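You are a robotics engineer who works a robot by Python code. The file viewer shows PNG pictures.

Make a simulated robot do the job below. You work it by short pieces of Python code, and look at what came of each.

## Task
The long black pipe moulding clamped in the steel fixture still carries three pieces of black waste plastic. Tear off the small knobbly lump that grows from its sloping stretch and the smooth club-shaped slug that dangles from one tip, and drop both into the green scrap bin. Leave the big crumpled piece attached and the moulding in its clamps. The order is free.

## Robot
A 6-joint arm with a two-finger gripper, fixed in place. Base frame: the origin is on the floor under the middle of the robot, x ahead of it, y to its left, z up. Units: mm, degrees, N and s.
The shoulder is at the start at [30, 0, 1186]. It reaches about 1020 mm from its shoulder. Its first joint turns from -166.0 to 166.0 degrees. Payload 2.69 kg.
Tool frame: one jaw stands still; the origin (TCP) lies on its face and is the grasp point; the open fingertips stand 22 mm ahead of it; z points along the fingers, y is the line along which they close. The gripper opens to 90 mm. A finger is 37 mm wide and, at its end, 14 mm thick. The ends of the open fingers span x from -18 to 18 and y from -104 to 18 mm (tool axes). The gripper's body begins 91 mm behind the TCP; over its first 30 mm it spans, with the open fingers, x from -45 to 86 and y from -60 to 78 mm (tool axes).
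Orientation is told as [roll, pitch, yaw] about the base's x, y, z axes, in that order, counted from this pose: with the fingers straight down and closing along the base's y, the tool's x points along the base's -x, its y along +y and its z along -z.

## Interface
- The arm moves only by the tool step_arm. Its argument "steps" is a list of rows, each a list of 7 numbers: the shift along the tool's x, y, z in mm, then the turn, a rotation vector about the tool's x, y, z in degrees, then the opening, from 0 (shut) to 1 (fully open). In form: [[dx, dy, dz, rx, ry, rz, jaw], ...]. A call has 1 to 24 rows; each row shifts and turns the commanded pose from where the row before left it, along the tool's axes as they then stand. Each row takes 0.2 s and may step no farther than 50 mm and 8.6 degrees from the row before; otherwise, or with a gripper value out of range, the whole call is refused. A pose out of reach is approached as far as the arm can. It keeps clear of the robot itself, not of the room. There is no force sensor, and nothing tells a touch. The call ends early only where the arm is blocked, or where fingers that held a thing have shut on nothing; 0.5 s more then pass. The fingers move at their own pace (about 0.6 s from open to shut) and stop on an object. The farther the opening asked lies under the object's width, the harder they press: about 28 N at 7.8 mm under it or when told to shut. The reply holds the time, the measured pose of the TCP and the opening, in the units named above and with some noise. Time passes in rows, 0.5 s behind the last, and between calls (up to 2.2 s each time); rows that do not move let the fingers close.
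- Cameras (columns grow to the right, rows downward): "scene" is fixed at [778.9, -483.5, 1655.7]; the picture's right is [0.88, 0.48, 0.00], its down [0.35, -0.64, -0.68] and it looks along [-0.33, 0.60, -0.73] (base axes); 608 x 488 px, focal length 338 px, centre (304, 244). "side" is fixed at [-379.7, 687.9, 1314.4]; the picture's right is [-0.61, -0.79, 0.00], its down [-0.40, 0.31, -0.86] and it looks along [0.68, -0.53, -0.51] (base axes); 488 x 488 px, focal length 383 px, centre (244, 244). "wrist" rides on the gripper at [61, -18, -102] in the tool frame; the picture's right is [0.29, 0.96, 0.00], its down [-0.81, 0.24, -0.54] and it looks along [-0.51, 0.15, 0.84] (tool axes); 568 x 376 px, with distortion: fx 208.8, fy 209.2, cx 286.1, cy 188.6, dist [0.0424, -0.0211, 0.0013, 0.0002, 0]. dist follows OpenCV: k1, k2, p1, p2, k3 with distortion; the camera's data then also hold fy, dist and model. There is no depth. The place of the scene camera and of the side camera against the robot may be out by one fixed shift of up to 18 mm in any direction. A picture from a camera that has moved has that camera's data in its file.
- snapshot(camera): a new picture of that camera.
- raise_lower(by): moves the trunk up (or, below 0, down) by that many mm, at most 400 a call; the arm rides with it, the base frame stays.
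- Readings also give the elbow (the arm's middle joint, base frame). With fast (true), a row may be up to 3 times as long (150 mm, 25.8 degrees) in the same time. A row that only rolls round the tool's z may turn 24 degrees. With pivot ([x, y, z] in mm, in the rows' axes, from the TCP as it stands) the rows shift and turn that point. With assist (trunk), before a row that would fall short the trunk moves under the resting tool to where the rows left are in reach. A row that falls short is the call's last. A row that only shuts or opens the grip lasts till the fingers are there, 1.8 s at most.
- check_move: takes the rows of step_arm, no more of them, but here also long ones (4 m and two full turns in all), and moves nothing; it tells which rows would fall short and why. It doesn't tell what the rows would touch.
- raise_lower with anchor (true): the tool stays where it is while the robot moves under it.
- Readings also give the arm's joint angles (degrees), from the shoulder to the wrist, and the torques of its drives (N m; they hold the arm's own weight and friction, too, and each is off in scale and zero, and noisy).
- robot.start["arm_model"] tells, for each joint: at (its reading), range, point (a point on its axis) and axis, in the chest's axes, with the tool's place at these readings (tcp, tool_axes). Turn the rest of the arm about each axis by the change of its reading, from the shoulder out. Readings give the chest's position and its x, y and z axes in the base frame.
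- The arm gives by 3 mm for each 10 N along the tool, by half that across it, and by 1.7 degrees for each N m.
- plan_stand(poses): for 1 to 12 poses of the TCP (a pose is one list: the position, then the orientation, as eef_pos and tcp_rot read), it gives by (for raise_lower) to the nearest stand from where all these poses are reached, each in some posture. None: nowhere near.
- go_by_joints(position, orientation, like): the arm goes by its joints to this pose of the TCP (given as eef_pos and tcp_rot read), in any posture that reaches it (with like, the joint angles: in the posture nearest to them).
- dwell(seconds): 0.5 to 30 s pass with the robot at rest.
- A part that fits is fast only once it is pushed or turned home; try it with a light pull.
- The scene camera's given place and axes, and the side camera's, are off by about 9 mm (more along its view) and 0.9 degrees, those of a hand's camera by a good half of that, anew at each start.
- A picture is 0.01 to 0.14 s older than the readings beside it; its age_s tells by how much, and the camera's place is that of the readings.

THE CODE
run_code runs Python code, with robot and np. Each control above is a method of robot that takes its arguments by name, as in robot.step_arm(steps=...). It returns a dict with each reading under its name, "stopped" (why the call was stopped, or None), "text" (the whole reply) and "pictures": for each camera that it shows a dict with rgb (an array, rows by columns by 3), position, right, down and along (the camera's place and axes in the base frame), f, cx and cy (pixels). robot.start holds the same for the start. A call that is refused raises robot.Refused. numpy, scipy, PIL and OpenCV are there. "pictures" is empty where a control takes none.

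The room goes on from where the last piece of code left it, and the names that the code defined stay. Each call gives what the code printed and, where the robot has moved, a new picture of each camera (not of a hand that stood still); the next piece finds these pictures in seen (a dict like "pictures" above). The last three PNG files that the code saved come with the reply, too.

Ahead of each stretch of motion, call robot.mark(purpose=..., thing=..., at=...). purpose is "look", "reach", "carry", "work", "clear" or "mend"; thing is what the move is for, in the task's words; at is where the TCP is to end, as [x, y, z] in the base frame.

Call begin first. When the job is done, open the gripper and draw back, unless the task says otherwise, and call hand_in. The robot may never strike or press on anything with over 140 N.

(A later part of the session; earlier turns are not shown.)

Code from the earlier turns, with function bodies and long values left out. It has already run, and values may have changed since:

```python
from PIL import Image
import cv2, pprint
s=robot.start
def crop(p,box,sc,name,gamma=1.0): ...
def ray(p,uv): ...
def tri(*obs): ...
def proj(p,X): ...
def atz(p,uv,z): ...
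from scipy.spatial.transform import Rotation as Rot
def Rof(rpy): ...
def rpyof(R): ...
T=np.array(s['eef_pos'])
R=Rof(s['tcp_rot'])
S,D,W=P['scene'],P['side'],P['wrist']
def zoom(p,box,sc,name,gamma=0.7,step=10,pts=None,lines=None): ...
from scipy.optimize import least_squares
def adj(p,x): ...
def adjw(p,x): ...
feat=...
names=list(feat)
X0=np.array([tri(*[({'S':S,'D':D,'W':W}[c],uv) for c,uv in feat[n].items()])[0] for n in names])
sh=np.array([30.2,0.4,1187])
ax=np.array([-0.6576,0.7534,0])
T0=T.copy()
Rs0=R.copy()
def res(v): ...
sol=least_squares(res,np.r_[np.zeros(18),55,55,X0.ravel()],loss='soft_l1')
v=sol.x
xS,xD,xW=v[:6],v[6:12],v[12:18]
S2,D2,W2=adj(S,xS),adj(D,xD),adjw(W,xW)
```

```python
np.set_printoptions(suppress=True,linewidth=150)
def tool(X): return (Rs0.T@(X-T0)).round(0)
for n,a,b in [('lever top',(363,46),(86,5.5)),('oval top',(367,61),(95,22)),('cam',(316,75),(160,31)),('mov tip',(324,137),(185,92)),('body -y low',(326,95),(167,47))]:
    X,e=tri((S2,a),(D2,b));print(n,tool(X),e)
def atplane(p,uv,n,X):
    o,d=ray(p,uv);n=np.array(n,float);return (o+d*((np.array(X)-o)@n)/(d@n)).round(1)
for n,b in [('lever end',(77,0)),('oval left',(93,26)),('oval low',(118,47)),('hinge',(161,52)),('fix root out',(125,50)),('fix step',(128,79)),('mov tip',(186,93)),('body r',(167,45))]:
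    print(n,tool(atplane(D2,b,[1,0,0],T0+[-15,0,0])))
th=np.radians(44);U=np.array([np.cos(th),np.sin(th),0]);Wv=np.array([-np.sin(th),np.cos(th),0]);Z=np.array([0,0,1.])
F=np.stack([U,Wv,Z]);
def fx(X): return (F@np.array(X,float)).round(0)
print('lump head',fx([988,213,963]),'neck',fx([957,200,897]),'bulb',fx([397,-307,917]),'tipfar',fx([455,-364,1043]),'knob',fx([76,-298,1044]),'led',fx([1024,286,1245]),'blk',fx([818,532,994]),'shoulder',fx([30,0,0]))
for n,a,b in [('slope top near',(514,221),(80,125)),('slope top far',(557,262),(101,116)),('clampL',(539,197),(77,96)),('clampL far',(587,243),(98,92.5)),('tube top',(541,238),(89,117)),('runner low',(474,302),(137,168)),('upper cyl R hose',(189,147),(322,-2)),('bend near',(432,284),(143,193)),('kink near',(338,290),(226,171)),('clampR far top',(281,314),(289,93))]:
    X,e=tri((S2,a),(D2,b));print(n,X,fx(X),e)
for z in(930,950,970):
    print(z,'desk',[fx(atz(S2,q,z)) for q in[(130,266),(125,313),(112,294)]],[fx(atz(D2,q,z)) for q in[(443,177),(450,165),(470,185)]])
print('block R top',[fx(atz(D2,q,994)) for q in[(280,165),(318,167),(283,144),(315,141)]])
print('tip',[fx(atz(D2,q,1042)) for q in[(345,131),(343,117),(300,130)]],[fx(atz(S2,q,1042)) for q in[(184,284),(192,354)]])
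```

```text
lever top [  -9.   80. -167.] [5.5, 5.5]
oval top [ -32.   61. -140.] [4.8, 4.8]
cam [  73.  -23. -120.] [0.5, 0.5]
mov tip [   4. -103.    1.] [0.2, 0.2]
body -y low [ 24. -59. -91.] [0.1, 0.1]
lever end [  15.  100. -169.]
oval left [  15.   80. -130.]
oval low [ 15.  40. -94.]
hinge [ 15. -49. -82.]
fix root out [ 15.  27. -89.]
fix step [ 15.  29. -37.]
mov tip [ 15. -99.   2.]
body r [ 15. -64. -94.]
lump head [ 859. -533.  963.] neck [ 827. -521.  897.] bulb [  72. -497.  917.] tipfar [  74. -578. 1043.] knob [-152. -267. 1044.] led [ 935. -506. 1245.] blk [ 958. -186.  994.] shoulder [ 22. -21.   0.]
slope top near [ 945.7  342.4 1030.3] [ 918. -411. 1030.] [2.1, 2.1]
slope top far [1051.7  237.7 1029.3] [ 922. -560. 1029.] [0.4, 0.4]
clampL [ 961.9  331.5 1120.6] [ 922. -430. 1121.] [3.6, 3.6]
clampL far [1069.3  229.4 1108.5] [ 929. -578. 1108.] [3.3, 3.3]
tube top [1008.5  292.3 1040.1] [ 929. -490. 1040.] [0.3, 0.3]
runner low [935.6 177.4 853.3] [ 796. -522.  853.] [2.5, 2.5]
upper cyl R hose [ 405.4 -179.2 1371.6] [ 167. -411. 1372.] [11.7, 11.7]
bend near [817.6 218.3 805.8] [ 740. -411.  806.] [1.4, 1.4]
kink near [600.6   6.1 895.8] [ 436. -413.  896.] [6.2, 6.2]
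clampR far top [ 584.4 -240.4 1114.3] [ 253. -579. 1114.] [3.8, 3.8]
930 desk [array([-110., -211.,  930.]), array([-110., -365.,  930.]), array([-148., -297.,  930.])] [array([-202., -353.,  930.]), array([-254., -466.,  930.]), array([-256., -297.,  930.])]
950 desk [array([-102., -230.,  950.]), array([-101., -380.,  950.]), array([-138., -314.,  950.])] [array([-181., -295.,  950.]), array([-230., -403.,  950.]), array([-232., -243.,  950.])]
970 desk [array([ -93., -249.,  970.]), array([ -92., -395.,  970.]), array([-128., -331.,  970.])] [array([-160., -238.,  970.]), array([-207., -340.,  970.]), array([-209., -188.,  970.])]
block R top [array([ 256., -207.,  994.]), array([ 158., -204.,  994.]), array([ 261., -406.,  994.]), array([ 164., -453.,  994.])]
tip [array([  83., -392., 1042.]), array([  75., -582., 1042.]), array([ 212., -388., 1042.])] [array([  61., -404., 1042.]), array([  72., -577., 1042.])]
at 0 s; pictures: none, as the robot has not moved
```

```python
from scipy.spatial.transform import Slerp
from scipy.interpolate import CubicSpline, PchipInterpolator
cmd=dict(T=np.array(s['eef_pos'],float),R=Rof(s['tcp_rot']),jaw=1.0)
def path(wps,n,ease=True,start=None):
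    """wps: list of (pos,rpy,jaw); smooth curve through them; returns rows, poses"""
    st=start or cmd
    Ps=np.array([st['T']]+[np.array(w[0],float) for w in wps])
    Rs=[st['R']]+[Rof(w[1]) if np.shape(w[1])==(3,) else w[1] for w in wps]
    J=[st['jaw']]+[w[2] for w in wps]
    d=[0]
    for i in range(1,len(Ps)):
        a=np.degrees(Rot.from_matrix(Rs[i-1].T@Rs[i]).magnitude())
        d.append(d[-1]+max(np.hypot(np.linalg.norm(Ps[i]-Ps[i-1]),a*4),1e-3))
    d=np.array(d)/d[-1]
    cs=CubicSpline(d,Ps,bc_type='natural')
    rv=np.array([Rot.from_matrix(Rs[0].T@r).as_rotvec() for r in Rs]);cr=PchipInterpolator(d,rv)
    k=(np.arange(n)+0.5)/n
    w=np.minimum(1,np.minimum(k,1-k)/0.18+0.1) if ease else np.ones(n)
    t=np.clip(np.cumsum(w)/w.sum(),0,1)
    rows=[];poses=[];Tp,Rp=st['T'],st['R']
    for ti in t:
        Tn=cs(ti);Rn=Rs[0]@Rot.from_rotvec(cr(ti)).as_matrix()
        rows.append([float(x) for x in np.r_[Rp.T@(Tn-Tp),np.degrees(Rot.from_matrix(Rp.T@Rn).as_rotvec()),np.interp(ti,d,J)]])
        poses.append((Tn,Rn));Tp,Rp=Tn,Rn
    a=np.array(rows);print('max step',np.linalg.norm(a[:,:3],axis=1).max().round(1),np.linalg.norm(a[:,3:6],axis=1).max().round(1))
    return rows,poses
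log=[]
def run(rows,poses):
    r=robot.step_arm(steps=rows)
    cmd['T'],cmd['R']=poses[-1];cmd['jaw']=rows[-1][6]
    print(r['text']);print('stopped',r['stopped'],'cmd',cmd['T'].round(1),rpyof(cmd['R']).round(1))
    log.append(r);return r
rows,poses=path([((800,165,1030),(0,-68,28),1.0)],14)
print(robot.check_move(steps=rows)['text'])
for Tn,Rn in poses: print(fx(Tn),'wrist',fx(Tn-238*Rn[:,2]),(Tn-238*Rn[:,2]).round(0))
for yaw in(25,30,34):
  for pit in(-70,-65):
    r2,_=path([((800,165,1030),(0,-68,28),1.0),((963,221,950),(0,pit,yaw),1.0)],20)
    print(yaw,pit,robot.check_move(steps=r2)['text'])
```

```text
max step 37.0 6.1
would fall short: row 9, 10, 11, 12, 13, 14 (row 9: the arm can't take that pose from this posture; short by 32.0 mm and 5.0 degrees; another posture of the arm reaches the last pose; with assist the robot looks for a place from which the rows are in reach)
[ 548.  -57. 1180.] wrist [ 542.  -54. 1418.] [ 427.  338. 1418.]
[ 556.  -80. 1171.] wrist [ 536.  -68. 1408.] [ 433.  323. 1408.]
[ 568. -112. 1158.] wrist [ 527.  -90. 1392.] [ 442.  301. 1392.]
[ 580. -145. 1145.] wrist [ 518. -113. 1373.] [ 451.  279. 1373.]
[ 593. -177. 1132.] wrist [ 510. -137. 1352.] [ 462.  256. 1352.]
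[ 605. -210. 1120.] wrist [ 502. -162. 1329.] [ 474.  232. 1329.]
[ 617. -242. 1107.] wrist [ 495. -189. 1304.] [ 487.  208. 1304.]
[ 629. -275. 1094.] wrist [ 488. -216. 1277.] [ 502.  184. 1277.]
[ 641. -307. 1081.] wrist [ 483. -245. 1248.] [ 518.  159. 1248.]
[ 654. -340. 1068.] wrist [ 479. -276. 1217.] [ 537.  135. 1217.]
[ 666. -372. 1056.] wrist [ 477. -308. 1186.] [ 557.  110. 1186.]
[ 678. -405. 1043.] wrist [ 477. -341. 1153.] [ 580.   85. 1153.]
[ 686. -427. 1034.] wrist [ 477. -366. 1129.] [ 597.   69. 1129.]
[ 690. -437. 1030.] wrist [ 478. -376. 1119.] [ 605.   61. 1119.]
max step 42.8 8.8
25 -70 would fall short: row 7, 8, 9, 10, 11, 12, 13 (row 7: the arm can't take that pose from this posture; short by 15.0 mm and 3.0 degrees; another posture of the arm reaches the last pose; with assist the robot looks for a place from which the rows are in reach)
max step 42.8 9.3
25 -65 would fall short: row 7, 8, 9, 10, 11, 12, 13, 14 (row 7: the arm can't take that pose from this posture; short by 24.0 mm and 5.0 degrees; another posture of the arm reaches the last pose; with assist the robot looks for a place from which the rows are in reach)
max step 42.9 8.7
30 -70 would fall short: row 7, 8, 9, 10, 11, 12, 13, 14, 15, 16, 17, 18, 19, 20 (row 7: the arm can't take that pose from this posture; short by 16.0 mm and 3.0 degrees; another posture of the arm reaches the last pose; with assist the robot looks for a place from which the rows are in reach)
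max step 42.8 9.1
30 -65 would fall short: row 7, 8, 9, 10, 11, 12, 13, 14, 15, 16, 17, 18, 19, 20 (row 7: the arm can't take that pose from this posture; short by 28.0 mm and 6.0 degrees; another posture of the arm reaches the last pose; with assist the robot looks for a place from which the rows are in reach)
max step 42.7 8.6
34 -70 would fall short: row 7, 8, 9, 10, 11, 12, 13, 14, 15, 16, 17, 18, 19 (row 7: the arm can't take that pose from this posture; short by 8.0 mm and 1.0 degrees; another posture of the arm reaches the last pose; with assist the robot looks for a place from which the rows are in reach)
max step 42.6 9.0
34 -65 would fall short: row 7, 8, 9, 10, 11, 12, 13, 14, 15, 16, 17, 18, 19, 20 (row 7: the arm can't take that pose from this posture; short by 19.0 mm and 4.0 degrees; another posture of the arm reaches the last pose; with assist the robot looks for a place from which the rows are in reach)
at 0 s; pictures: scene, wrist, side
```

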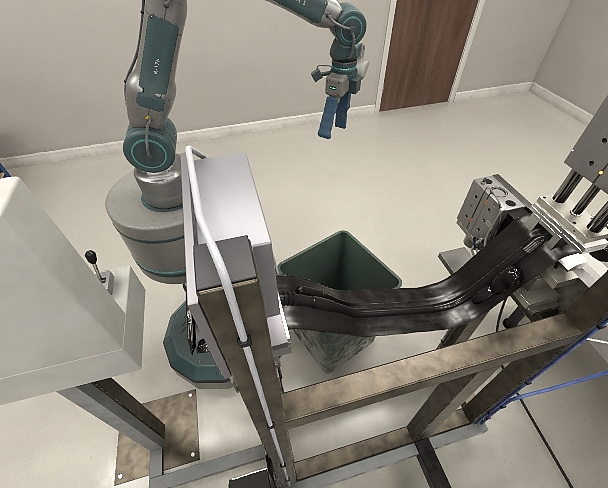

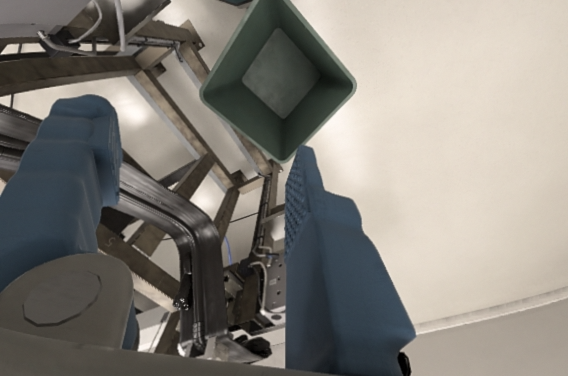

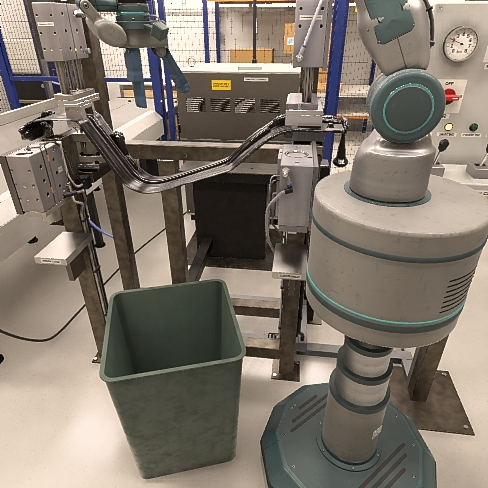

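```python
am=s['arm_model'];q0=np.array(am['at']);AX=np.array(am['axis']);PT=np.array(am['point']);RG=np.array(am['range'])
chest=dict(p=np.array(s['chest position']),A=np.array(s['chest axes']).T)
def fk(q,dz=0,full=False):
    Rm=np.eye(3);t=np.zeros(3);pts=[]
    for i in range(7):
        pts.append(Rm@PT[i]+t)
        if i==2: continue
        Ri=Rot.from_rotvec(AX[i]/np.linalg.norm(AX[i])*np.radians(q[i]-q0[i])).as_matrix()
        t=t+Rm@(PT[i]-Ri@PT[i]);Rm=Rm@Ri
    A=chest['A'];c=chest['p']+[0,0,dz]
    Tt=A@(Rm@np.array(am['tcp'])+t)+c;Rt=A@Rm@np.array(am['tool_axes']).T
    if full: return Tt,Rt,np.array(pts)@A.T+c
    return Tt,Rt
idx=[0,1,3,4,5,6]
def ik(Tt,Rt,qs,dz=0):
    def f(x):
        q=np.zeros(7);q[idx]=x;a,b=fk(q,dz)
        return np.r_[a-Tt,300*Rot.from_matrix(b.T@Rt).as_rotvec(),0.002*(x-np.array(qs)[idx])]
    r=least_squares(f,np.array(qs,float)[idx],method='lm');q=np.zeros(7);q[idx]=r.x
    return q,np.linalg.norm(r.fun[:6])
def show(poses,qs,dz=0):
    q=np.array(qs,float)
    for Tn,Rn in poses:
        q,e=ik(Tn,Rn,q,dz);pts=fk(q,dz,True)[2]
        print(Tn.round(0),rpyof(Rn).round(0),q[idx].round(0),round(e,1),'tcp',fx(Tn),'wr',fx(pts[5]),'el',fx(pts[3]))
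    return q
print(fk(q0))
for Tt,rp in[((963,221,950),(0,-70,30)),((963,221,950),(0,-65,30)),((963,221,950),(0,-60,25)),((900,185,985),(0,-65,30)),((820,175,1030),(0,-62,30))]:
    for sd in([-10,70,0,40,80,25,-80],[-10,70,0,40,-80,25,80]):
        show([(np.array(Tt,float),Rof(rp))],sd)
print('slug')
for rp in[(0,-60,-35),(0,-50,-35),(0,-70,-35),(0,-60,-25)]:
    for sd in([40,40,0,140,0,-50,0],[40,40,0,140,-160,50,160]):
        show([(np.array([405,-298,945.]),Rof(rp))],sd)
```

```text
(array([ 421.10506,  341.40345, 1187.17094]), array([[-1.00000748,  0.0000044 ,  0.0012    ],
       [-0.0000051 ,  1.000003  ,  0.0005    ],
       [-0.0012    ,  0.0005    , -1.00001048]]))
[963. 221. 950.] [  0. -70.  30.] [  -8.   83.   38.  116.   23. -125.] 0.0 tcp [ 846. -510.  950.] wr [ 629. -456. 1031.] el [ 353. -258. 1194.]
[963. 221. 950.] [  0. -70.  30.] [ -8.  83.  38. -64. -23.  55.] 0.0 tcp [ 846. -510.  950.] wr [ 629. -456. 1031.] el [ 353. -258. 1194.]
[963. 221. 950.] [  0. -65.  30.] [  -9.   83.   36.   96.   19. -106.] 0.0 tcp [ 846. -510.  950.] wr [ 637. -458. 1051.] el [ 354. -257. 1197.]
[963. 221. 950.] [  0. -65.  30.] [ -9.  83.  36. -84. -19.  74.] 0.0 tcp [ 846. -510.  950.] wr [ 637. -458. 1051.] el [ 354. -257. 1197.]
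[963. 221. 950.] [  0. -60.  25.] [-10.  82.  36.  75.  13. -82.] 0.0 tcp [ 846. -510.  950.] wr [ 651. -443. 1069.] el [ 360. -248. 1206.]
[963. 221. 950.] [  0. -60.  25.] [ -10.   82.   36. -105.  -13.   98.] 0.0 tcp [ 846. -510.  950.] wr [ 651. -443. 1069.] el [ 360. -248. 1206.]
[900. 185. 985.] [  0. -65.  30.] [  -6.   66.   67.  126.   27. -139.] 0.0 tcp [ 776. -492.  985.] wr [ 567. -440. 1086.] el [ 329. -257. 1313.]
[900. 185. 985.] [  0. -65.  30.] [ -6.  66.  67. -54. -27.  41.] 0.0 tcp [ 776. -492.  985.] wr [ 567. -440. 1086.] el [ 329. -257. 1313.]
[ 820.  175. 1030.] [  0. -62.  30.] [  -7.   52.   89.  133.   29. -148.] 0.0 tcp [ 711. -444. 1030.] wr [ 507. -393. 1142.] el [ 295. -230. 1406.]
[ 820.  175. 1030.] [  0. -62.  30.] [ -7.  52.  89. -47. -29.  32.] 0.0 tcp [ 711. -444. 1030.] wr [ 508. -393. 1142.] el [ 295. -230. 1406.]
slug
[ 405. -298.  945.] [  0. -60. -35.] [ 41.  47. 147.  -6. -73.  -1.] 0.0 tcp [  84. -496.  945.] wr [  45. -293. 1064.] el [  49. -341. 1437.]
[ 405. -298.  945.] [  0. -60. -35.] [  41.   47.  147. -186.   73.  179.] 0.0 tcp [  84. -496.  945.] wr [  45. -293. 1064.] el [  49. -341. 1437.]
[ 405. -298.  945.] [  0. -50. -35.] [ 41.  40. 145.  -5. -55.  -1.] 0.0 tcp [  84. -496.  945.] wr [  50. -317. 1098.] el [  49. -308. 1474.]
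[ 405. -298.  945.] [  0. -50. -35.] [  41.   40.  145. -185.   55.  179.] 0.0 tcp [  84. -496.  945.] wr [  50. -317. 1098.] el [  49. -308. 1474.]
[ 405. -298.  945.] [ -0. -70. -35.] [ 42.  55. 146.  -6. -91.  -2.] 0.0 tcp [  84. -496.  945.] wr [  42. -276. 1026.] el [  49. -373. 1390.]
[ 405. -298.  945.] [ -0. -70. -35.] [  42.   55.  146. -186.   91.  178.] 0.0 tcp [  84. -496.  945.] wr [  42. -276. 1026.] el [  49. -373. 1390.]
[ 405. -298.  945.] [ -0. -60. -25.] [ 48.  46. 145. -21. -71.  -5.] 0.0 tcp [  84. -496.  945.] wr [  10. -303. 1064.] el [   9. -341. 1439.]
[ 405. -298.  945.] [ -0. -60. -25.] [  48.   46.  145. -201.   71.  175.] 0.0 tcp [  84. -496.  945.] wr [  10. -303. 1064.] el [   9. -341. 1439.]
at 0 s; pictures: none, as the robot has not moved
```

```python
Tp=np.array([835,168,1020.]);rp=(0,-65,30)
q1,e=ik(Tp,Rof(rp),[-7,52,0,89,-47,-29,32]);print(q1.round(1),e)
for t in np.linspace(0,1,11):
    q=q0+(q1-q0)*t;a,b,pts=fk(q,0,True)
    print(a.round(0),rpyof(b).round(0),'tcp',fx(a),'wr',fx(pts[5]),'el',fx(pts[3]),'fore',fx(pts[4]),'mid up',fx((pts[1]+pts[3])/2))
a,b,pts=fk(q1,0,True)
# upper right cylinder outline
def box(u0,u1,w0,w1,z0,z1):
    c=lambda u,w,z:F.T@np.array([u,w,z],float)
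    L=[[c(u0,w0,z),c(u1,w0,z),c(u1,w1,z),c(u0,w1,z),c(u0,w0,z)] for z in(z0,z1)]
    return L+[[c(u,w,z0),c(u,w,z1)] for u in(u0,u1) for w in(w0,w1)]
Ls=box(165,240,-415,-575,1195,1385)+box(160,260,-205,-400,790,994)+[pts[[1,3,4,5,6]].tolist()+[a.tolist()]]
zoom(S2,(0,0,608,488),2,'a.png',0.9,step=100,lines=Ls);zoom(D2,(0,0,488,488),2,'b.png',0.9,step=100,lines=Ls)
```

```text
[ -5.5  55.    0.   86.1 -44.9 -32.1  29.3] 1.0740388745076066e-05
[ 421.  341. 1187.] [ 0. -0.  0.] tcp [ 540.  -47. 1187.] wr [ 540.  -47. 1425.] el [ 188.  -29. 1559.] fore [ 313.  -35. 1540.] mid up [ 105.  -25. 1373.]
[ 488.  333. 1163.] [ 2. -8. -0.] tcp [ 582.  -99. 1163.] wr [ 554.  -81. 1399.] el [ 211.  -42. 1548.] fore [ 334.  -56. 1523.] mid up [ 116.  -31. 1367.]
[ 552.  321. 1143.] [  3. -16.   1.] tcp [ 620. -152. 1143.] wr [ 565. -117. 1372.] el [ 231.  -58. 1535.] fore [ 352.  -79. 1505.] mid up [ 127.  -39. 1361.]
[ 611.  305. 1125.] [  4. -23.   2.] tcp [ 651. -205. 1125.] wr [ 572. -153. 1343.] el [ 250.  -76. 1521.] fore [ 368. -104. 1486.] mid up [ 136.  -48. 1354.]
[ 665.  287. 1109.] [  4. -30.   4.] tcp [ 678. -255. 1109.] wr [ 576. -191. 1314.] el [ 266.  -96. 1505.] fore [ 380. -131. 1465.] mid up [ 144.  -58. 1346.]
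[ 712.  268. 1094.] [  4. -37.   6.] tcp [ 698. -302. 1094.] wr [ 574. -229. 1283.] el [ 279. -118. 1488.] fore [ 389. -159. 1444.] mid up [ 150.  -69. 1338.]
[ 752.  248. 1079.] [  4. -43.  10.] tcp [ 713. -344. 1079.] wr [ 569. -267. 1252.] el [ 289. -141. 1470.] fore [ 395. -189. 1421.] mid up [ 156.  -81. 1329.]
[ 785.  228. 1065.] [  4. -49.  14.] tcp [ 723. -381. 1065.] wr [ 560. -304. 1220.] el [ 297. -166. 1451.] fore [ 397. -219. 1396.] mid up [ 159.  -93. 1319.]
[ 810.  208. 1050.] [  3. -55.  19.] tcp [ 727. -413. 1050.] wr [ 546. -340. 1187.] el [ 301. -191. 1431.] fore [ 396. -249. 1371.] mid up [ 161. -106. 1309.]
[ 826.  188. 1035.] [  1. -60.  24.] tcp [ 725. -439. 1035.] wr [ 529. -375. 1154.] el [ 302. -216. 1409.] fore [ 391. -278. 1345.] mid up [ 162. -118. 1298.]
[ 835.  168. 1020.] [  0. -65.  30.] tcp [ 717. -459. 1020.] wr [ 508. -407. 1121.] el [ 300. -242. 1387.] fore [ 383. -308. 1319.] mid up [ 161. -131. 1287.]
at 0 s; pictures: a.png, b.png
```

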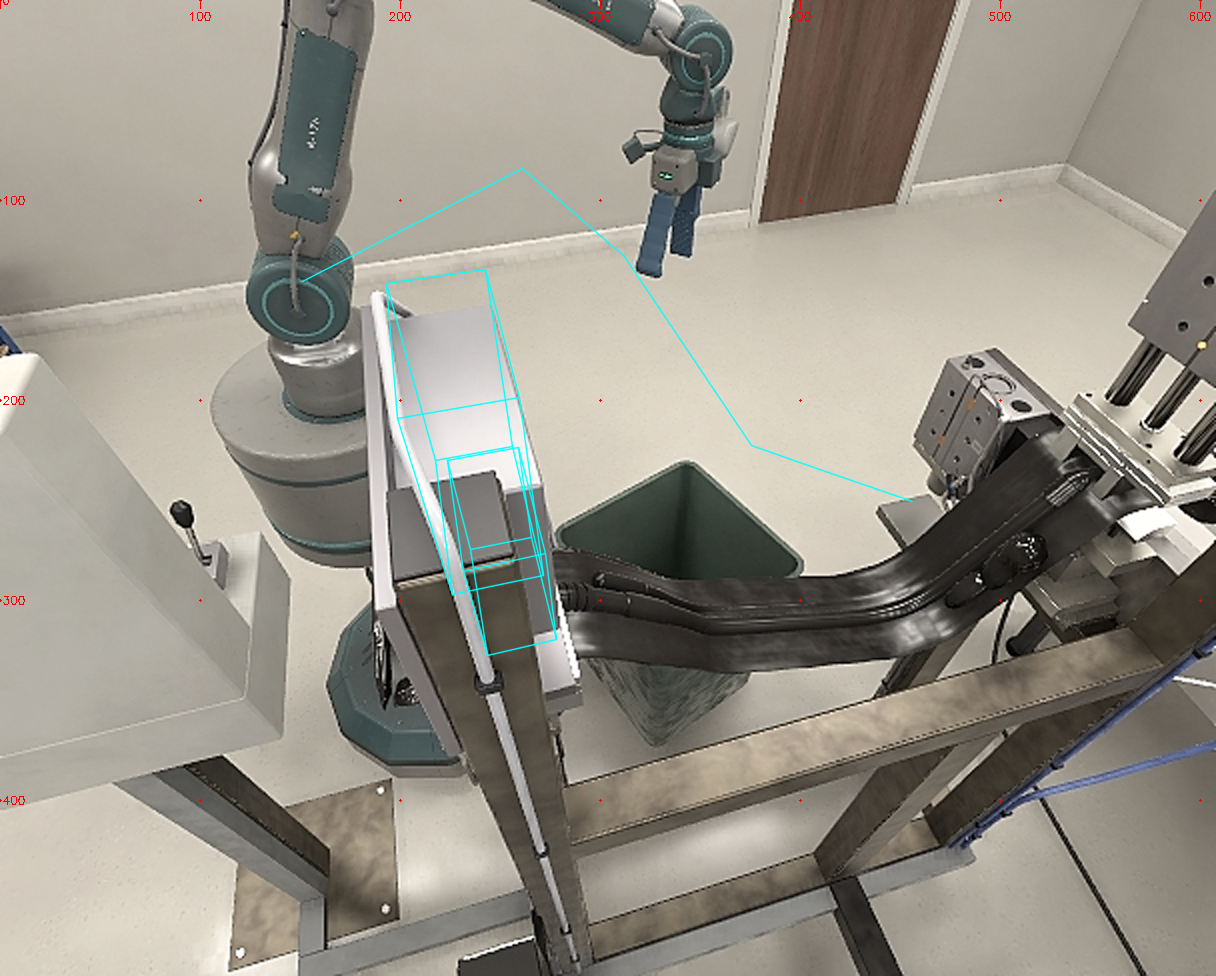

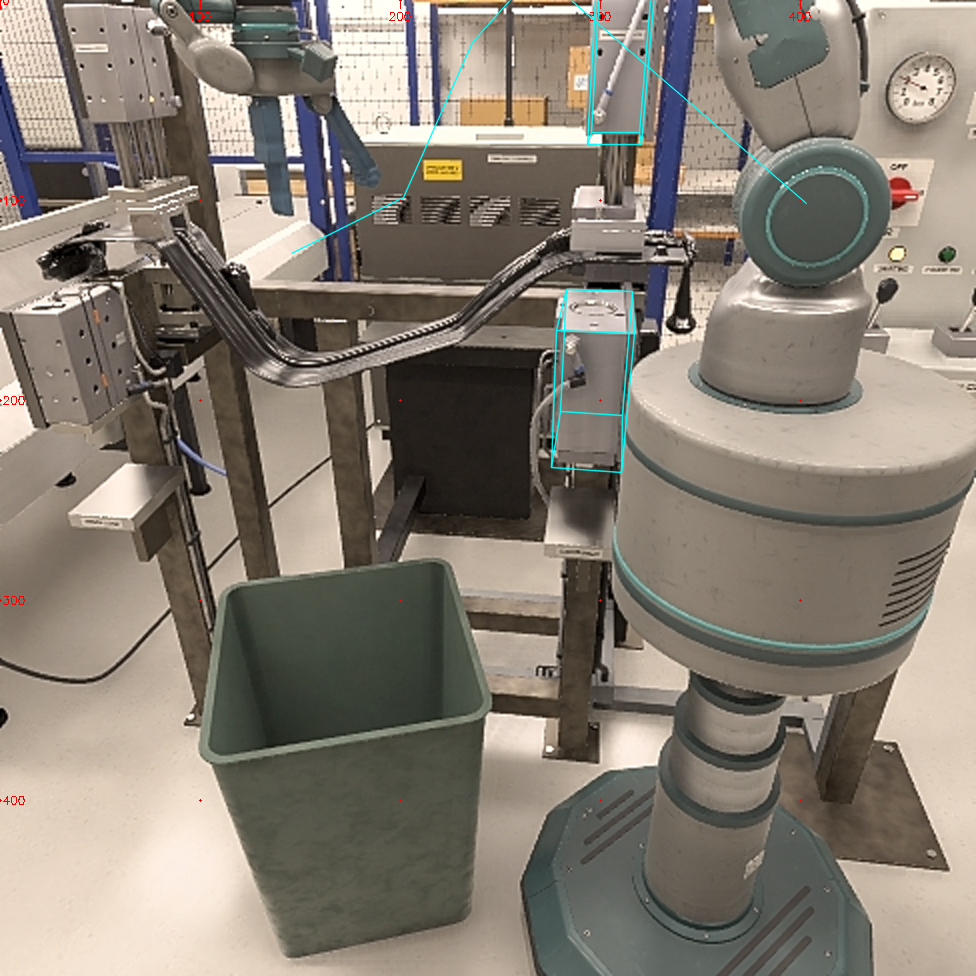

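```python
Tp=np.array([860,168,1005.]);rp=[0,-65,30]
q1,e=ik(Tp,Rof(rp),q1);print(q1.round(1),e)
robot.mark(purpose="reach",thing="small knobbly lump",at=[963,221,950])
r=robot.go_by_joints(position=Tp.tolist(),orientation=rp,like=q1.tolist())
print(r['text']);log.append(r)
cmd.update(T=Tp,R=Rof(rp))
```

```text
[ -5.3  59.2   0.   79.4 -48.1 -30.5  32.9] 2.3542011279004578e-05
time_s: 2.7
eef_pos: [862.5, 167.3, 1004.1]
tcp_rot: [0.4, -64.8, 29.7]
opening: 89.6
joint angles: [-5.3, 58.6, 0.0, 80.1, -48.2, -30.6, 32.9]
joint torques: [0.3, -26.49, -0.86, -11.49, 0.55, -0.98, 0.09]
elbow: [395.4, 32.9, 1364.1]
trunk travel left (down, up): [-255.0, 285.0]
chest position: [5.0, -0.2, 1186.3]
chest axes: [[1.0, 0.0, -0.0042], [0.0, 1.0, -0.0004], [0.0042, 0.0004, 1.0]]
at 3 s; pictures: scene, wrist, side
```

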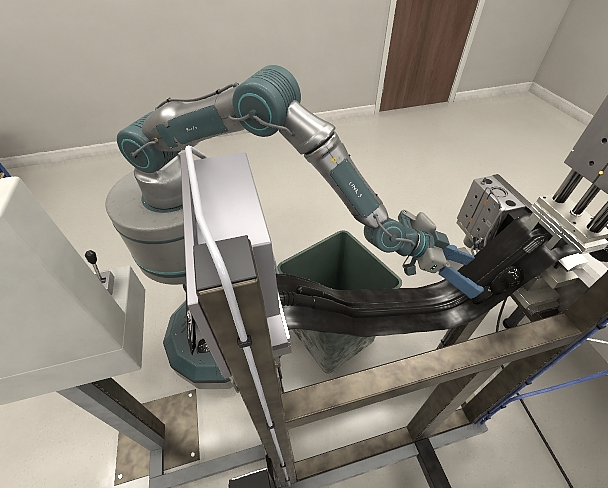

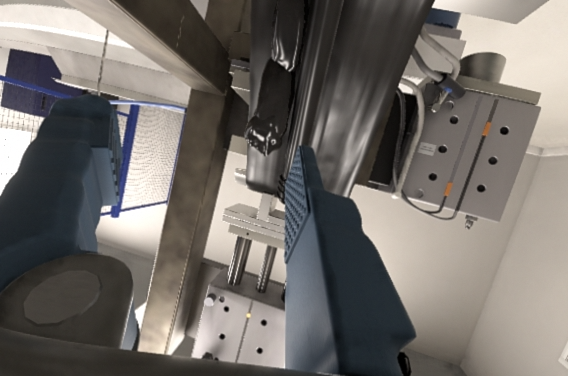

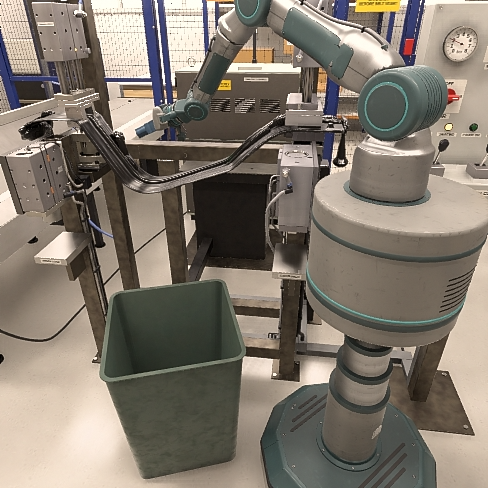

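```python
P1=dict(seen);W1=P1['wrist'];print({k:v for k,v in W1.items() if k!='rgb'})
Xf=sol.x[20:].reshape(-1,3)
T1=np.array(log[-1]['eef_pos']);R1=Rof(log[-1]['tcp_rot'])
tips=[T1+R1@np.array(q) for q in([0,2,22],[4,-103,1])]
zoom(adjw(W1,xW),(210,0,370,200),5,'a.png',0.55,pts=Xf[[14,15]])
zoom(adjw(W1,xW),(200,60,550,350),3,'b.png',0.8,step=20,pts=Xf[[3,4,7,8,9,10,11,12,13]])
zoom(adj(P1['scene'],xS),(400,200,570,330),6,'c.png',0.7,pts=np.r_[Xf[[14,15]],tips])
```

```text
{'position': array([768.1,  92.2, 991.7]), 'right': array([-0.5849,  0.7691, -0.2576]), 'down': array([-0.2425,  0.1373,  0.9604]), 'along': array([0.774 , 0.6242, 0.1061]), 'f': 208.8, 'cx': 286.1, 'cy': 188.6, 'fy': 209.2, 'dist': array([ 0.0424, -0.0211,  0.0013,  0.0002,  0.    ]), 'model': 'radial', 'age_s': 0.042}
at 3 s; pictures: a.png, b.png, c.png
```

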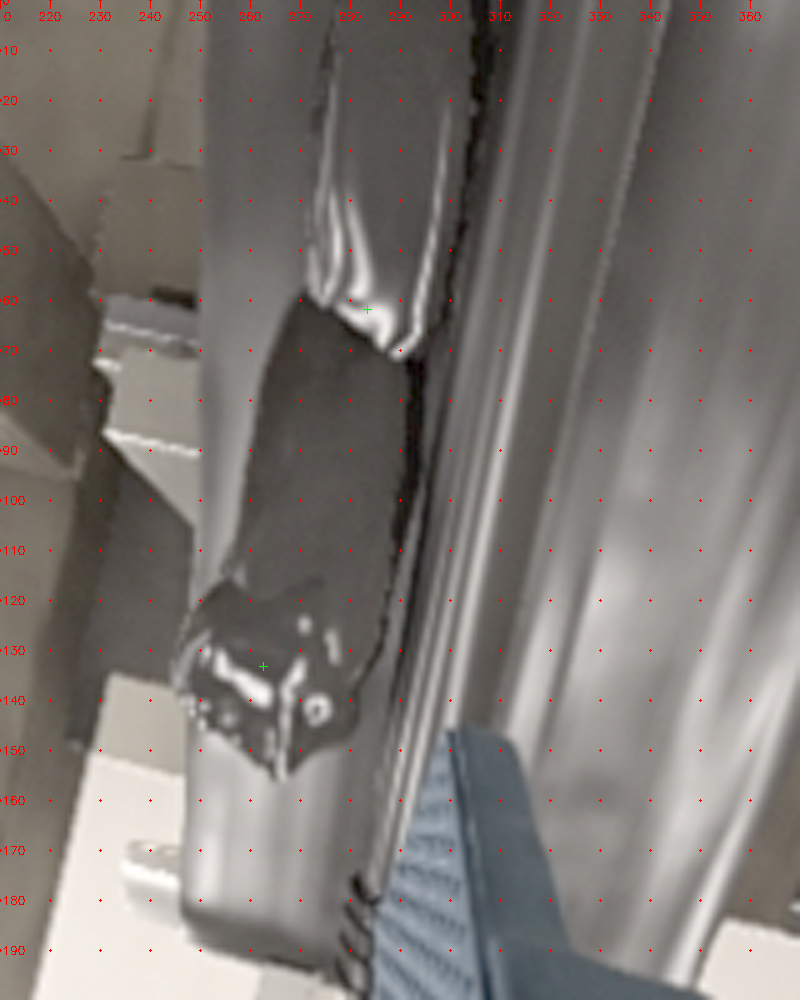

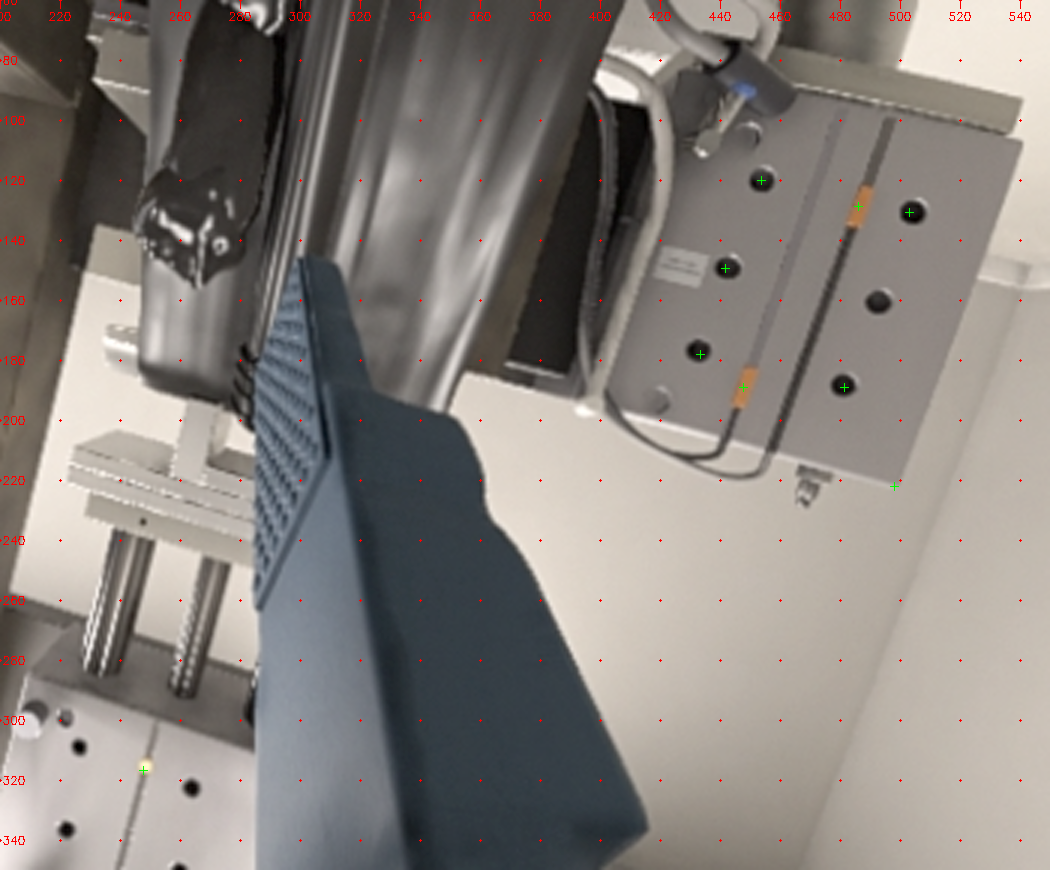

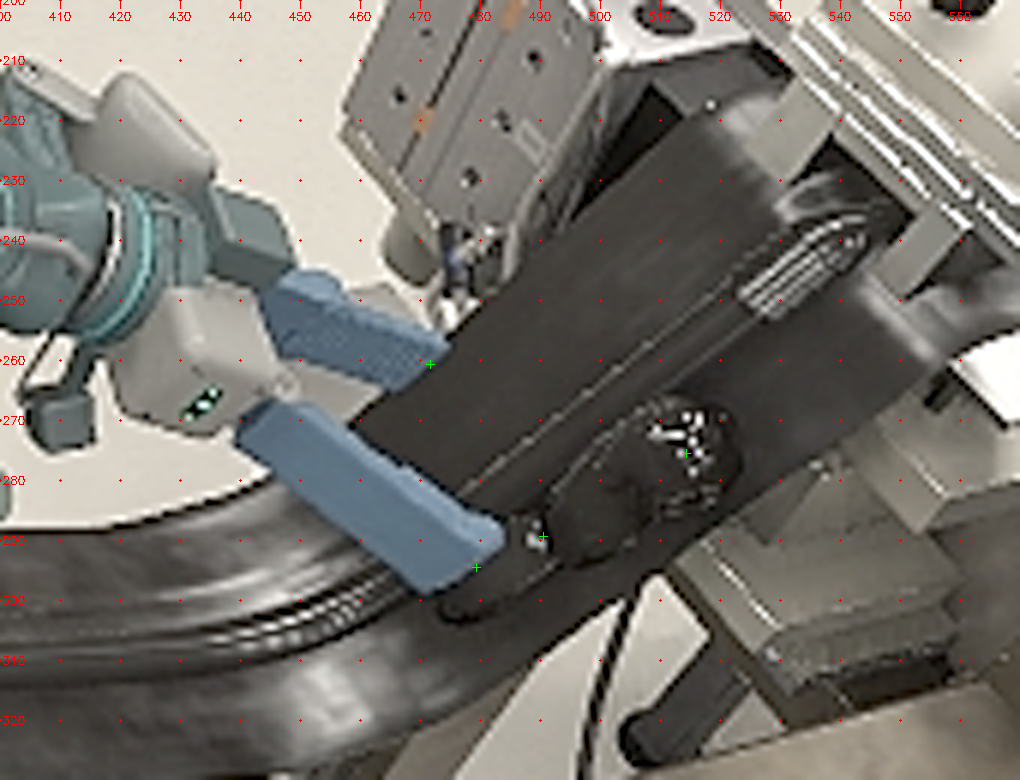

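```python
W1c=adjw(W1,xW)
def line3(*obs,zs=(900,950,1000)):
    N=[];b=[]
    for p,a,c in obs:
        o,d1=ray(p,a);_,d2=ray(p,c);n=np.cross(d1,d2);n/=np.linalg.norm(n);wt=300/np.linalg.norm(o-[980,220,950])*p['f']/200;N.append(n*wt);b.append(n@o*wt)
    N=np.array(N);b=np.array(b);out=[]
    for z in zs:
        xy=np.linalg.lstsq(N[:,:2],b-N[:,2]*z,rcond=None)[0];out.append(np.r_[xy,z])
    print([fx(x) for x in out],(N@out[1]-b).round(1));return np.array(out)
far=line3((W1c,(250.5,0),(247,180)),(S2,(490,308),(552,266)),(W2,(180,255),(180.5,340)))
near=line3((W1c,(350,198),(405,60)),(S2,(459,272),(514,221)),(D2,(80,125),(118,177)),(W2,(221,250),(227,330)))
tube=line3((W1c,(322,0),(293,160)),(S2,(484,283),(525,250)),(W2,(196,260),(197.5,322)),(D2,(92,120),(128,166)))
sil={'W1':(W1c,[(271,58),(264,72),(260,92),(257,112),(249,121),(244,136),(248,145),(266,156),(281,146),(282,138),(287,128),(292,102),(295,88),(294,72),(288,70)]),
'S':(S2,[(491,287),(494,280),(500,274),(507,268),(512,265.5),(520,267.5),(523,272),(524,278),(520,284),(510,287),(504,292),(497,294.5),(492,293)]),
'W0':(W2,[(184,273),(181,283),(178,293),(173,303),(175,307),(187,311),(191,305),(192,290),(192,274)])}
g=np.mgrid[800:900:2,-570:-490:2,880:1000:2].reshape(3,-1).T.astype(float);G=g@F
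from matplotlib.path import Path
```

```text
[array([ 839., -558.,  900.]), array([ 872., -558.,  950.]), array([ 906., -558., 1000.])] [ 0.1 -0.2 -0.2]
[array([ 846., -411.,  900.]), array([ 874., -410.,  950.]), array([ 901., -408., 1000.])] [-0.5 -1.2  0.5  0.1]
[array([ 836., -495.,  900.]), array([ 867., -494.,  950.]), array([ 898., -493., 1000.])] [-0.3  0.8 -0.3 -0.9]
Traceback (most recent call last):
  File "code13", line 18, in <module>
    from matplotlib.path import Path
ModuleNotFoundError: No module named 'matplotlib'
at 3 s; pictures: none, as the robot has not moved
```

```python
def inside(poly,uv):
    m=np.zeros((2000,2500),np.uint8);cv2.fillPoly(m,[(np.array(poly)*4).astype(np.int32)],1)
    k=np.clip((uv*4).astype(int),0,[2499,1999]);return m[k[:,1],k[:,0]]>0
sil['D']=(D2,[(110,135),(115,131),(122,132),(125,138),(125,144),(128,155),(128,160),(115,165),(105,145)])
ok=np.ones(len(G),bool)
for k,(p,poly) in sil.items(): ok&=inside(poly,proj(p,G))
H=g[ok];HG=G[ok]
for z in range(890,992,8):
    h=H[H[:,2]==z]
    if len(h):print(z,'u',h[:,0].min(),h[:,0].max(),'w',h[:,1].min(),h[:,1].max(),h.mean(0).round(0))
zoom(W2,(160,240,240,350),9,'a.png',0.55,lines=[far,near,tube])
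zoom(D2,(80,110,160,190),11,'b.png',0.55,lines=[far,near,tube])
zoom(W1c,(210,0,420,200),4,'c.png',0.55,lines=[far,near,tube])
```

```text
890 u 844.0 858.0 w -536.0 -530.0 [ 851. -533.  890.]
898 u 828.0 864.0 w -538.0 -516.0 [ 845. -530.  898.]
906 u 826.0 868.0 w -542.0 -510.0 [ 844. -528.  906.]
914 u 826.0 874.0 w -542.0 -508.0 [ 846. -527.  914.]
922 u 826.0 880.0 w -544.0 -506.0 [ 849. -527.  922.]
930 u 826.0 886.0 w -544.0 -506.0 [ 853. -527.  930.]
938 u 826.0 888.0 w -546.0 -506.0 [ 856. -528.  938.]
946 u 828.0 892.0 w -550.0 -506.0 [ 858. -529.  946.]
954 u 828.0 890.0 w -552.0 -508.0 [ 858. -529.  954.]
962 u 828.0 886.0 w -554.0 -510.0 [ 858. -530.  962.]
970 u 828.0 882.0 w -554.0 -510.0 [ 857. -530.  970.]
978 u 832.0 874.0 w -540.0 -514.0 [ 853. -526.  978.]
986 u 836.0 854.0 w -522.0 -518.0 [ 846. -521.  986.]
at 3 s; pictures: a.png, b.png, c.png
```

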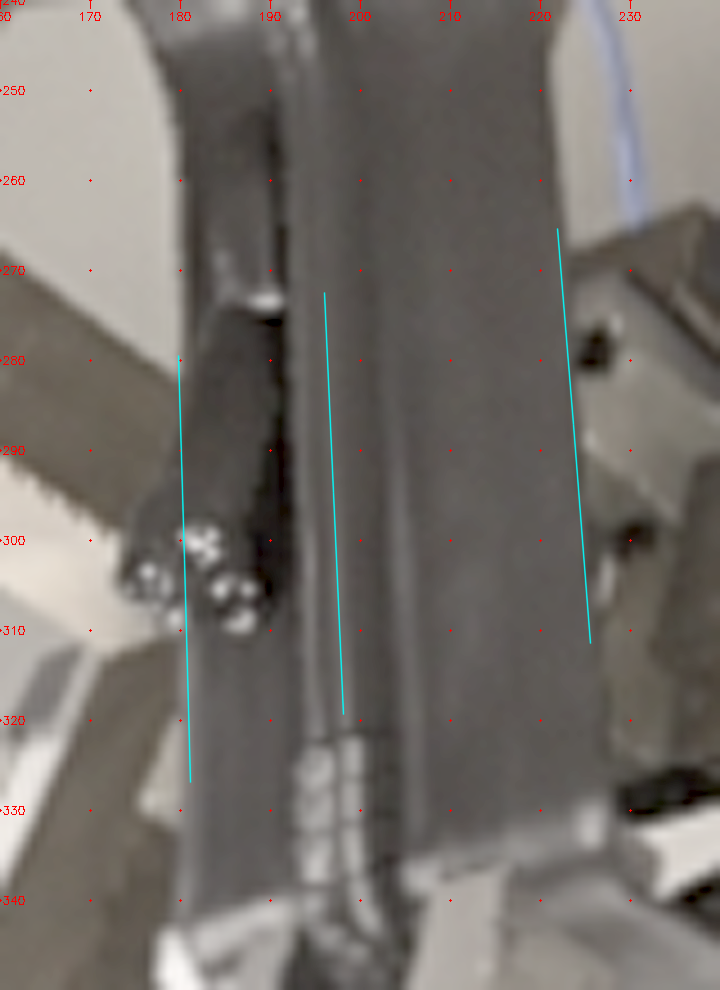

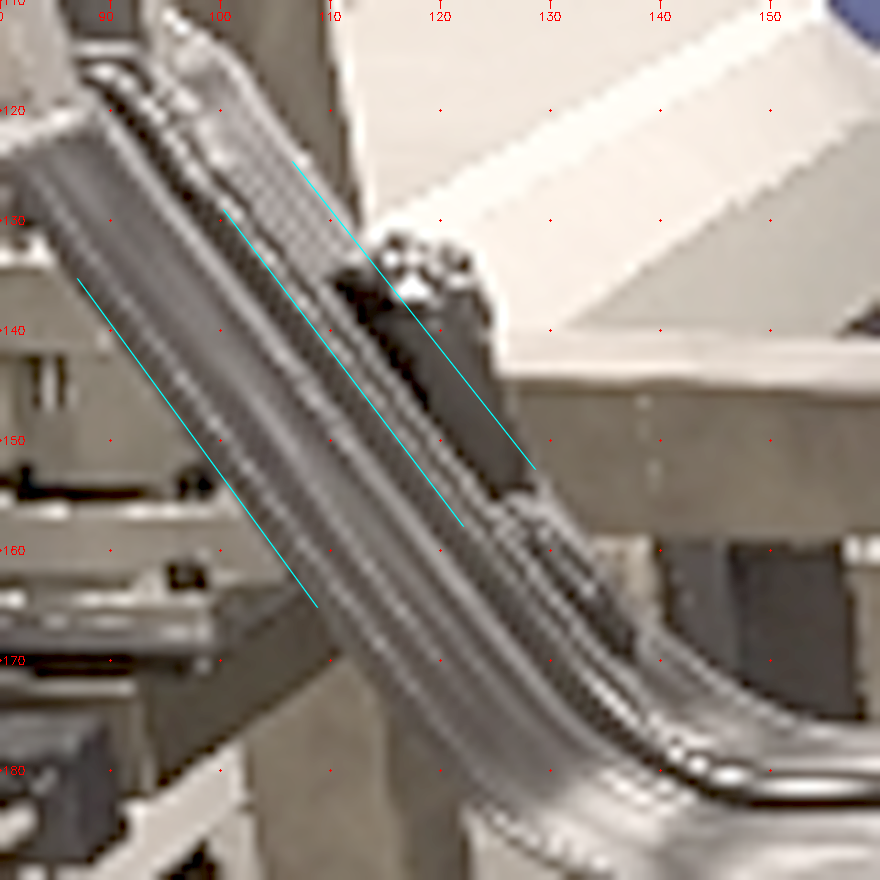

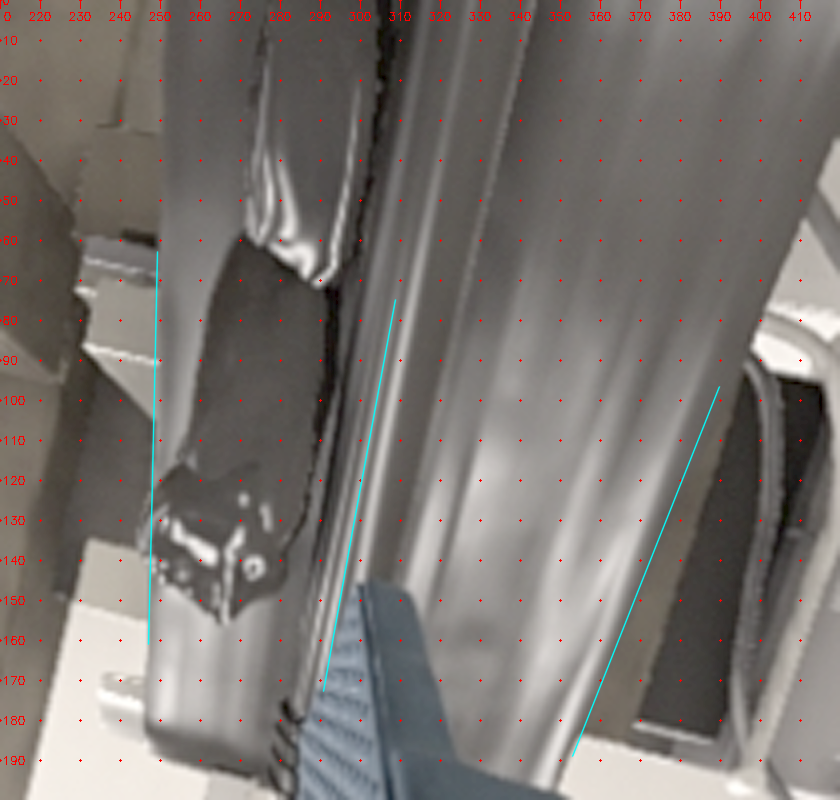

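```python
Sv=(far[2]-far[0]);Sv/=np.linalg.norm(Sv);Nv=np.cross(Sv,Wv);Nv/=np.linalg.norm(Nv);print(F@Sv,F@Nv)
O=far[1]-Wv*(far[1]@Wv)
def sl(X): X=np.array(X,float)-O;return np.array([X@Sv,X@Wv,X@Nv]).T.round(1)
def us(s_,w_,n_): return O+s_*Sv+w_*Wv+n_*Nv
print('head',sl(Xf[14]),'neck',sl(Xf[15]),'tube',sl(tube))
# rectified views onto plane n=10
ims=[]
for p in(S2,W1c,W2,D2):
    ss,ww=np.mgrid[110:-130:-0.33,-440:-580:-0.5]
    X=O+ss.reshape(-1,1)*Sv+ww.reshape(-1,1)*Wv+10*Nv
    uv=(proj(p,X)-0.5).astype(np.float32).reshape(ss.shape+(2,))
    a=cv2.remap(p['rgb'],uv[...,0],uv[...,1],cv2.INTER_CUBIC);a=np.ascontiguousarray((255*(a/255.)**0.6).astype(np.uint8))
    for w_ in range(-460,-580,-20):
        cv2.putText(a,str(-w_),(int((-440-w_)*2)-12,12),0,0.35,(255,0,0),1)
        for s_ in range(100,-130,-20): cv2.circle(a,(int((-440-w_)*2),int((110-s_)/0.33)),1,(255,0,0),-1)
    for s_ in range(100,-130,-20): cv2.putText(a,str(s_),(2,int((110-s_)/0.33)),0,0.35,(255,0,0),1)
    ims.append(a);print(sl(p['position']))
Image.fromarray(np.hstack(ims)).save('a.png')
Hs=sl(HG)
im=np.full((330,1500,3),255,np.uint8)
for i,s_ in enumerate((-40,-25,-10,0,10)):
    h=Hs[np.abs(Hs[:,0]-s_)<1.5]
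    for x in h: cv2.circle(im,(int(i*300+(-490-x[1])*4),int(260-x[2]*4)),4,(0,0,0),-1)
    for n_ in range(0,60,10): cv2.line(im,(i*300,260-n_*4),(i*300+290,260-n_*4),(255,0,0),1);cv2.putText(im,str(n_),(i*300,258-n_*4),0,0.4,(255,0,0),1)
    for w_ in range(-500,-570,-10): cv2.putText(im,str(-w_),(int(i*300+(-490-w_)*4)-12,320),0,0.35,(0,0,255),1)
    cv2.putText(im,'s=%d'%s_,(i*300+100,15),0,0.5,(0,0,255),1)
Image.fromarray(im).save('b.png')
```

```text
[0.55914514 0.00015144 0.82906977] [-0.82906978  0.          0.55914515]
head [   3.  -532.8   18.7] neck [ -68.9 -520.7    7.2] tube [[ -61.7 -495.     1.9]
 [  -3.1 -494.1    4.5]
 [  55.5 -493.2    7. ]]
[ 215.6 -905.5  941.6]
[-108.  -468.3  234.8]
[ 63.3 -19.4 507.4]
[-69.9 763.7 761.8]
at 3 s; pictures: a.png, b.png
```

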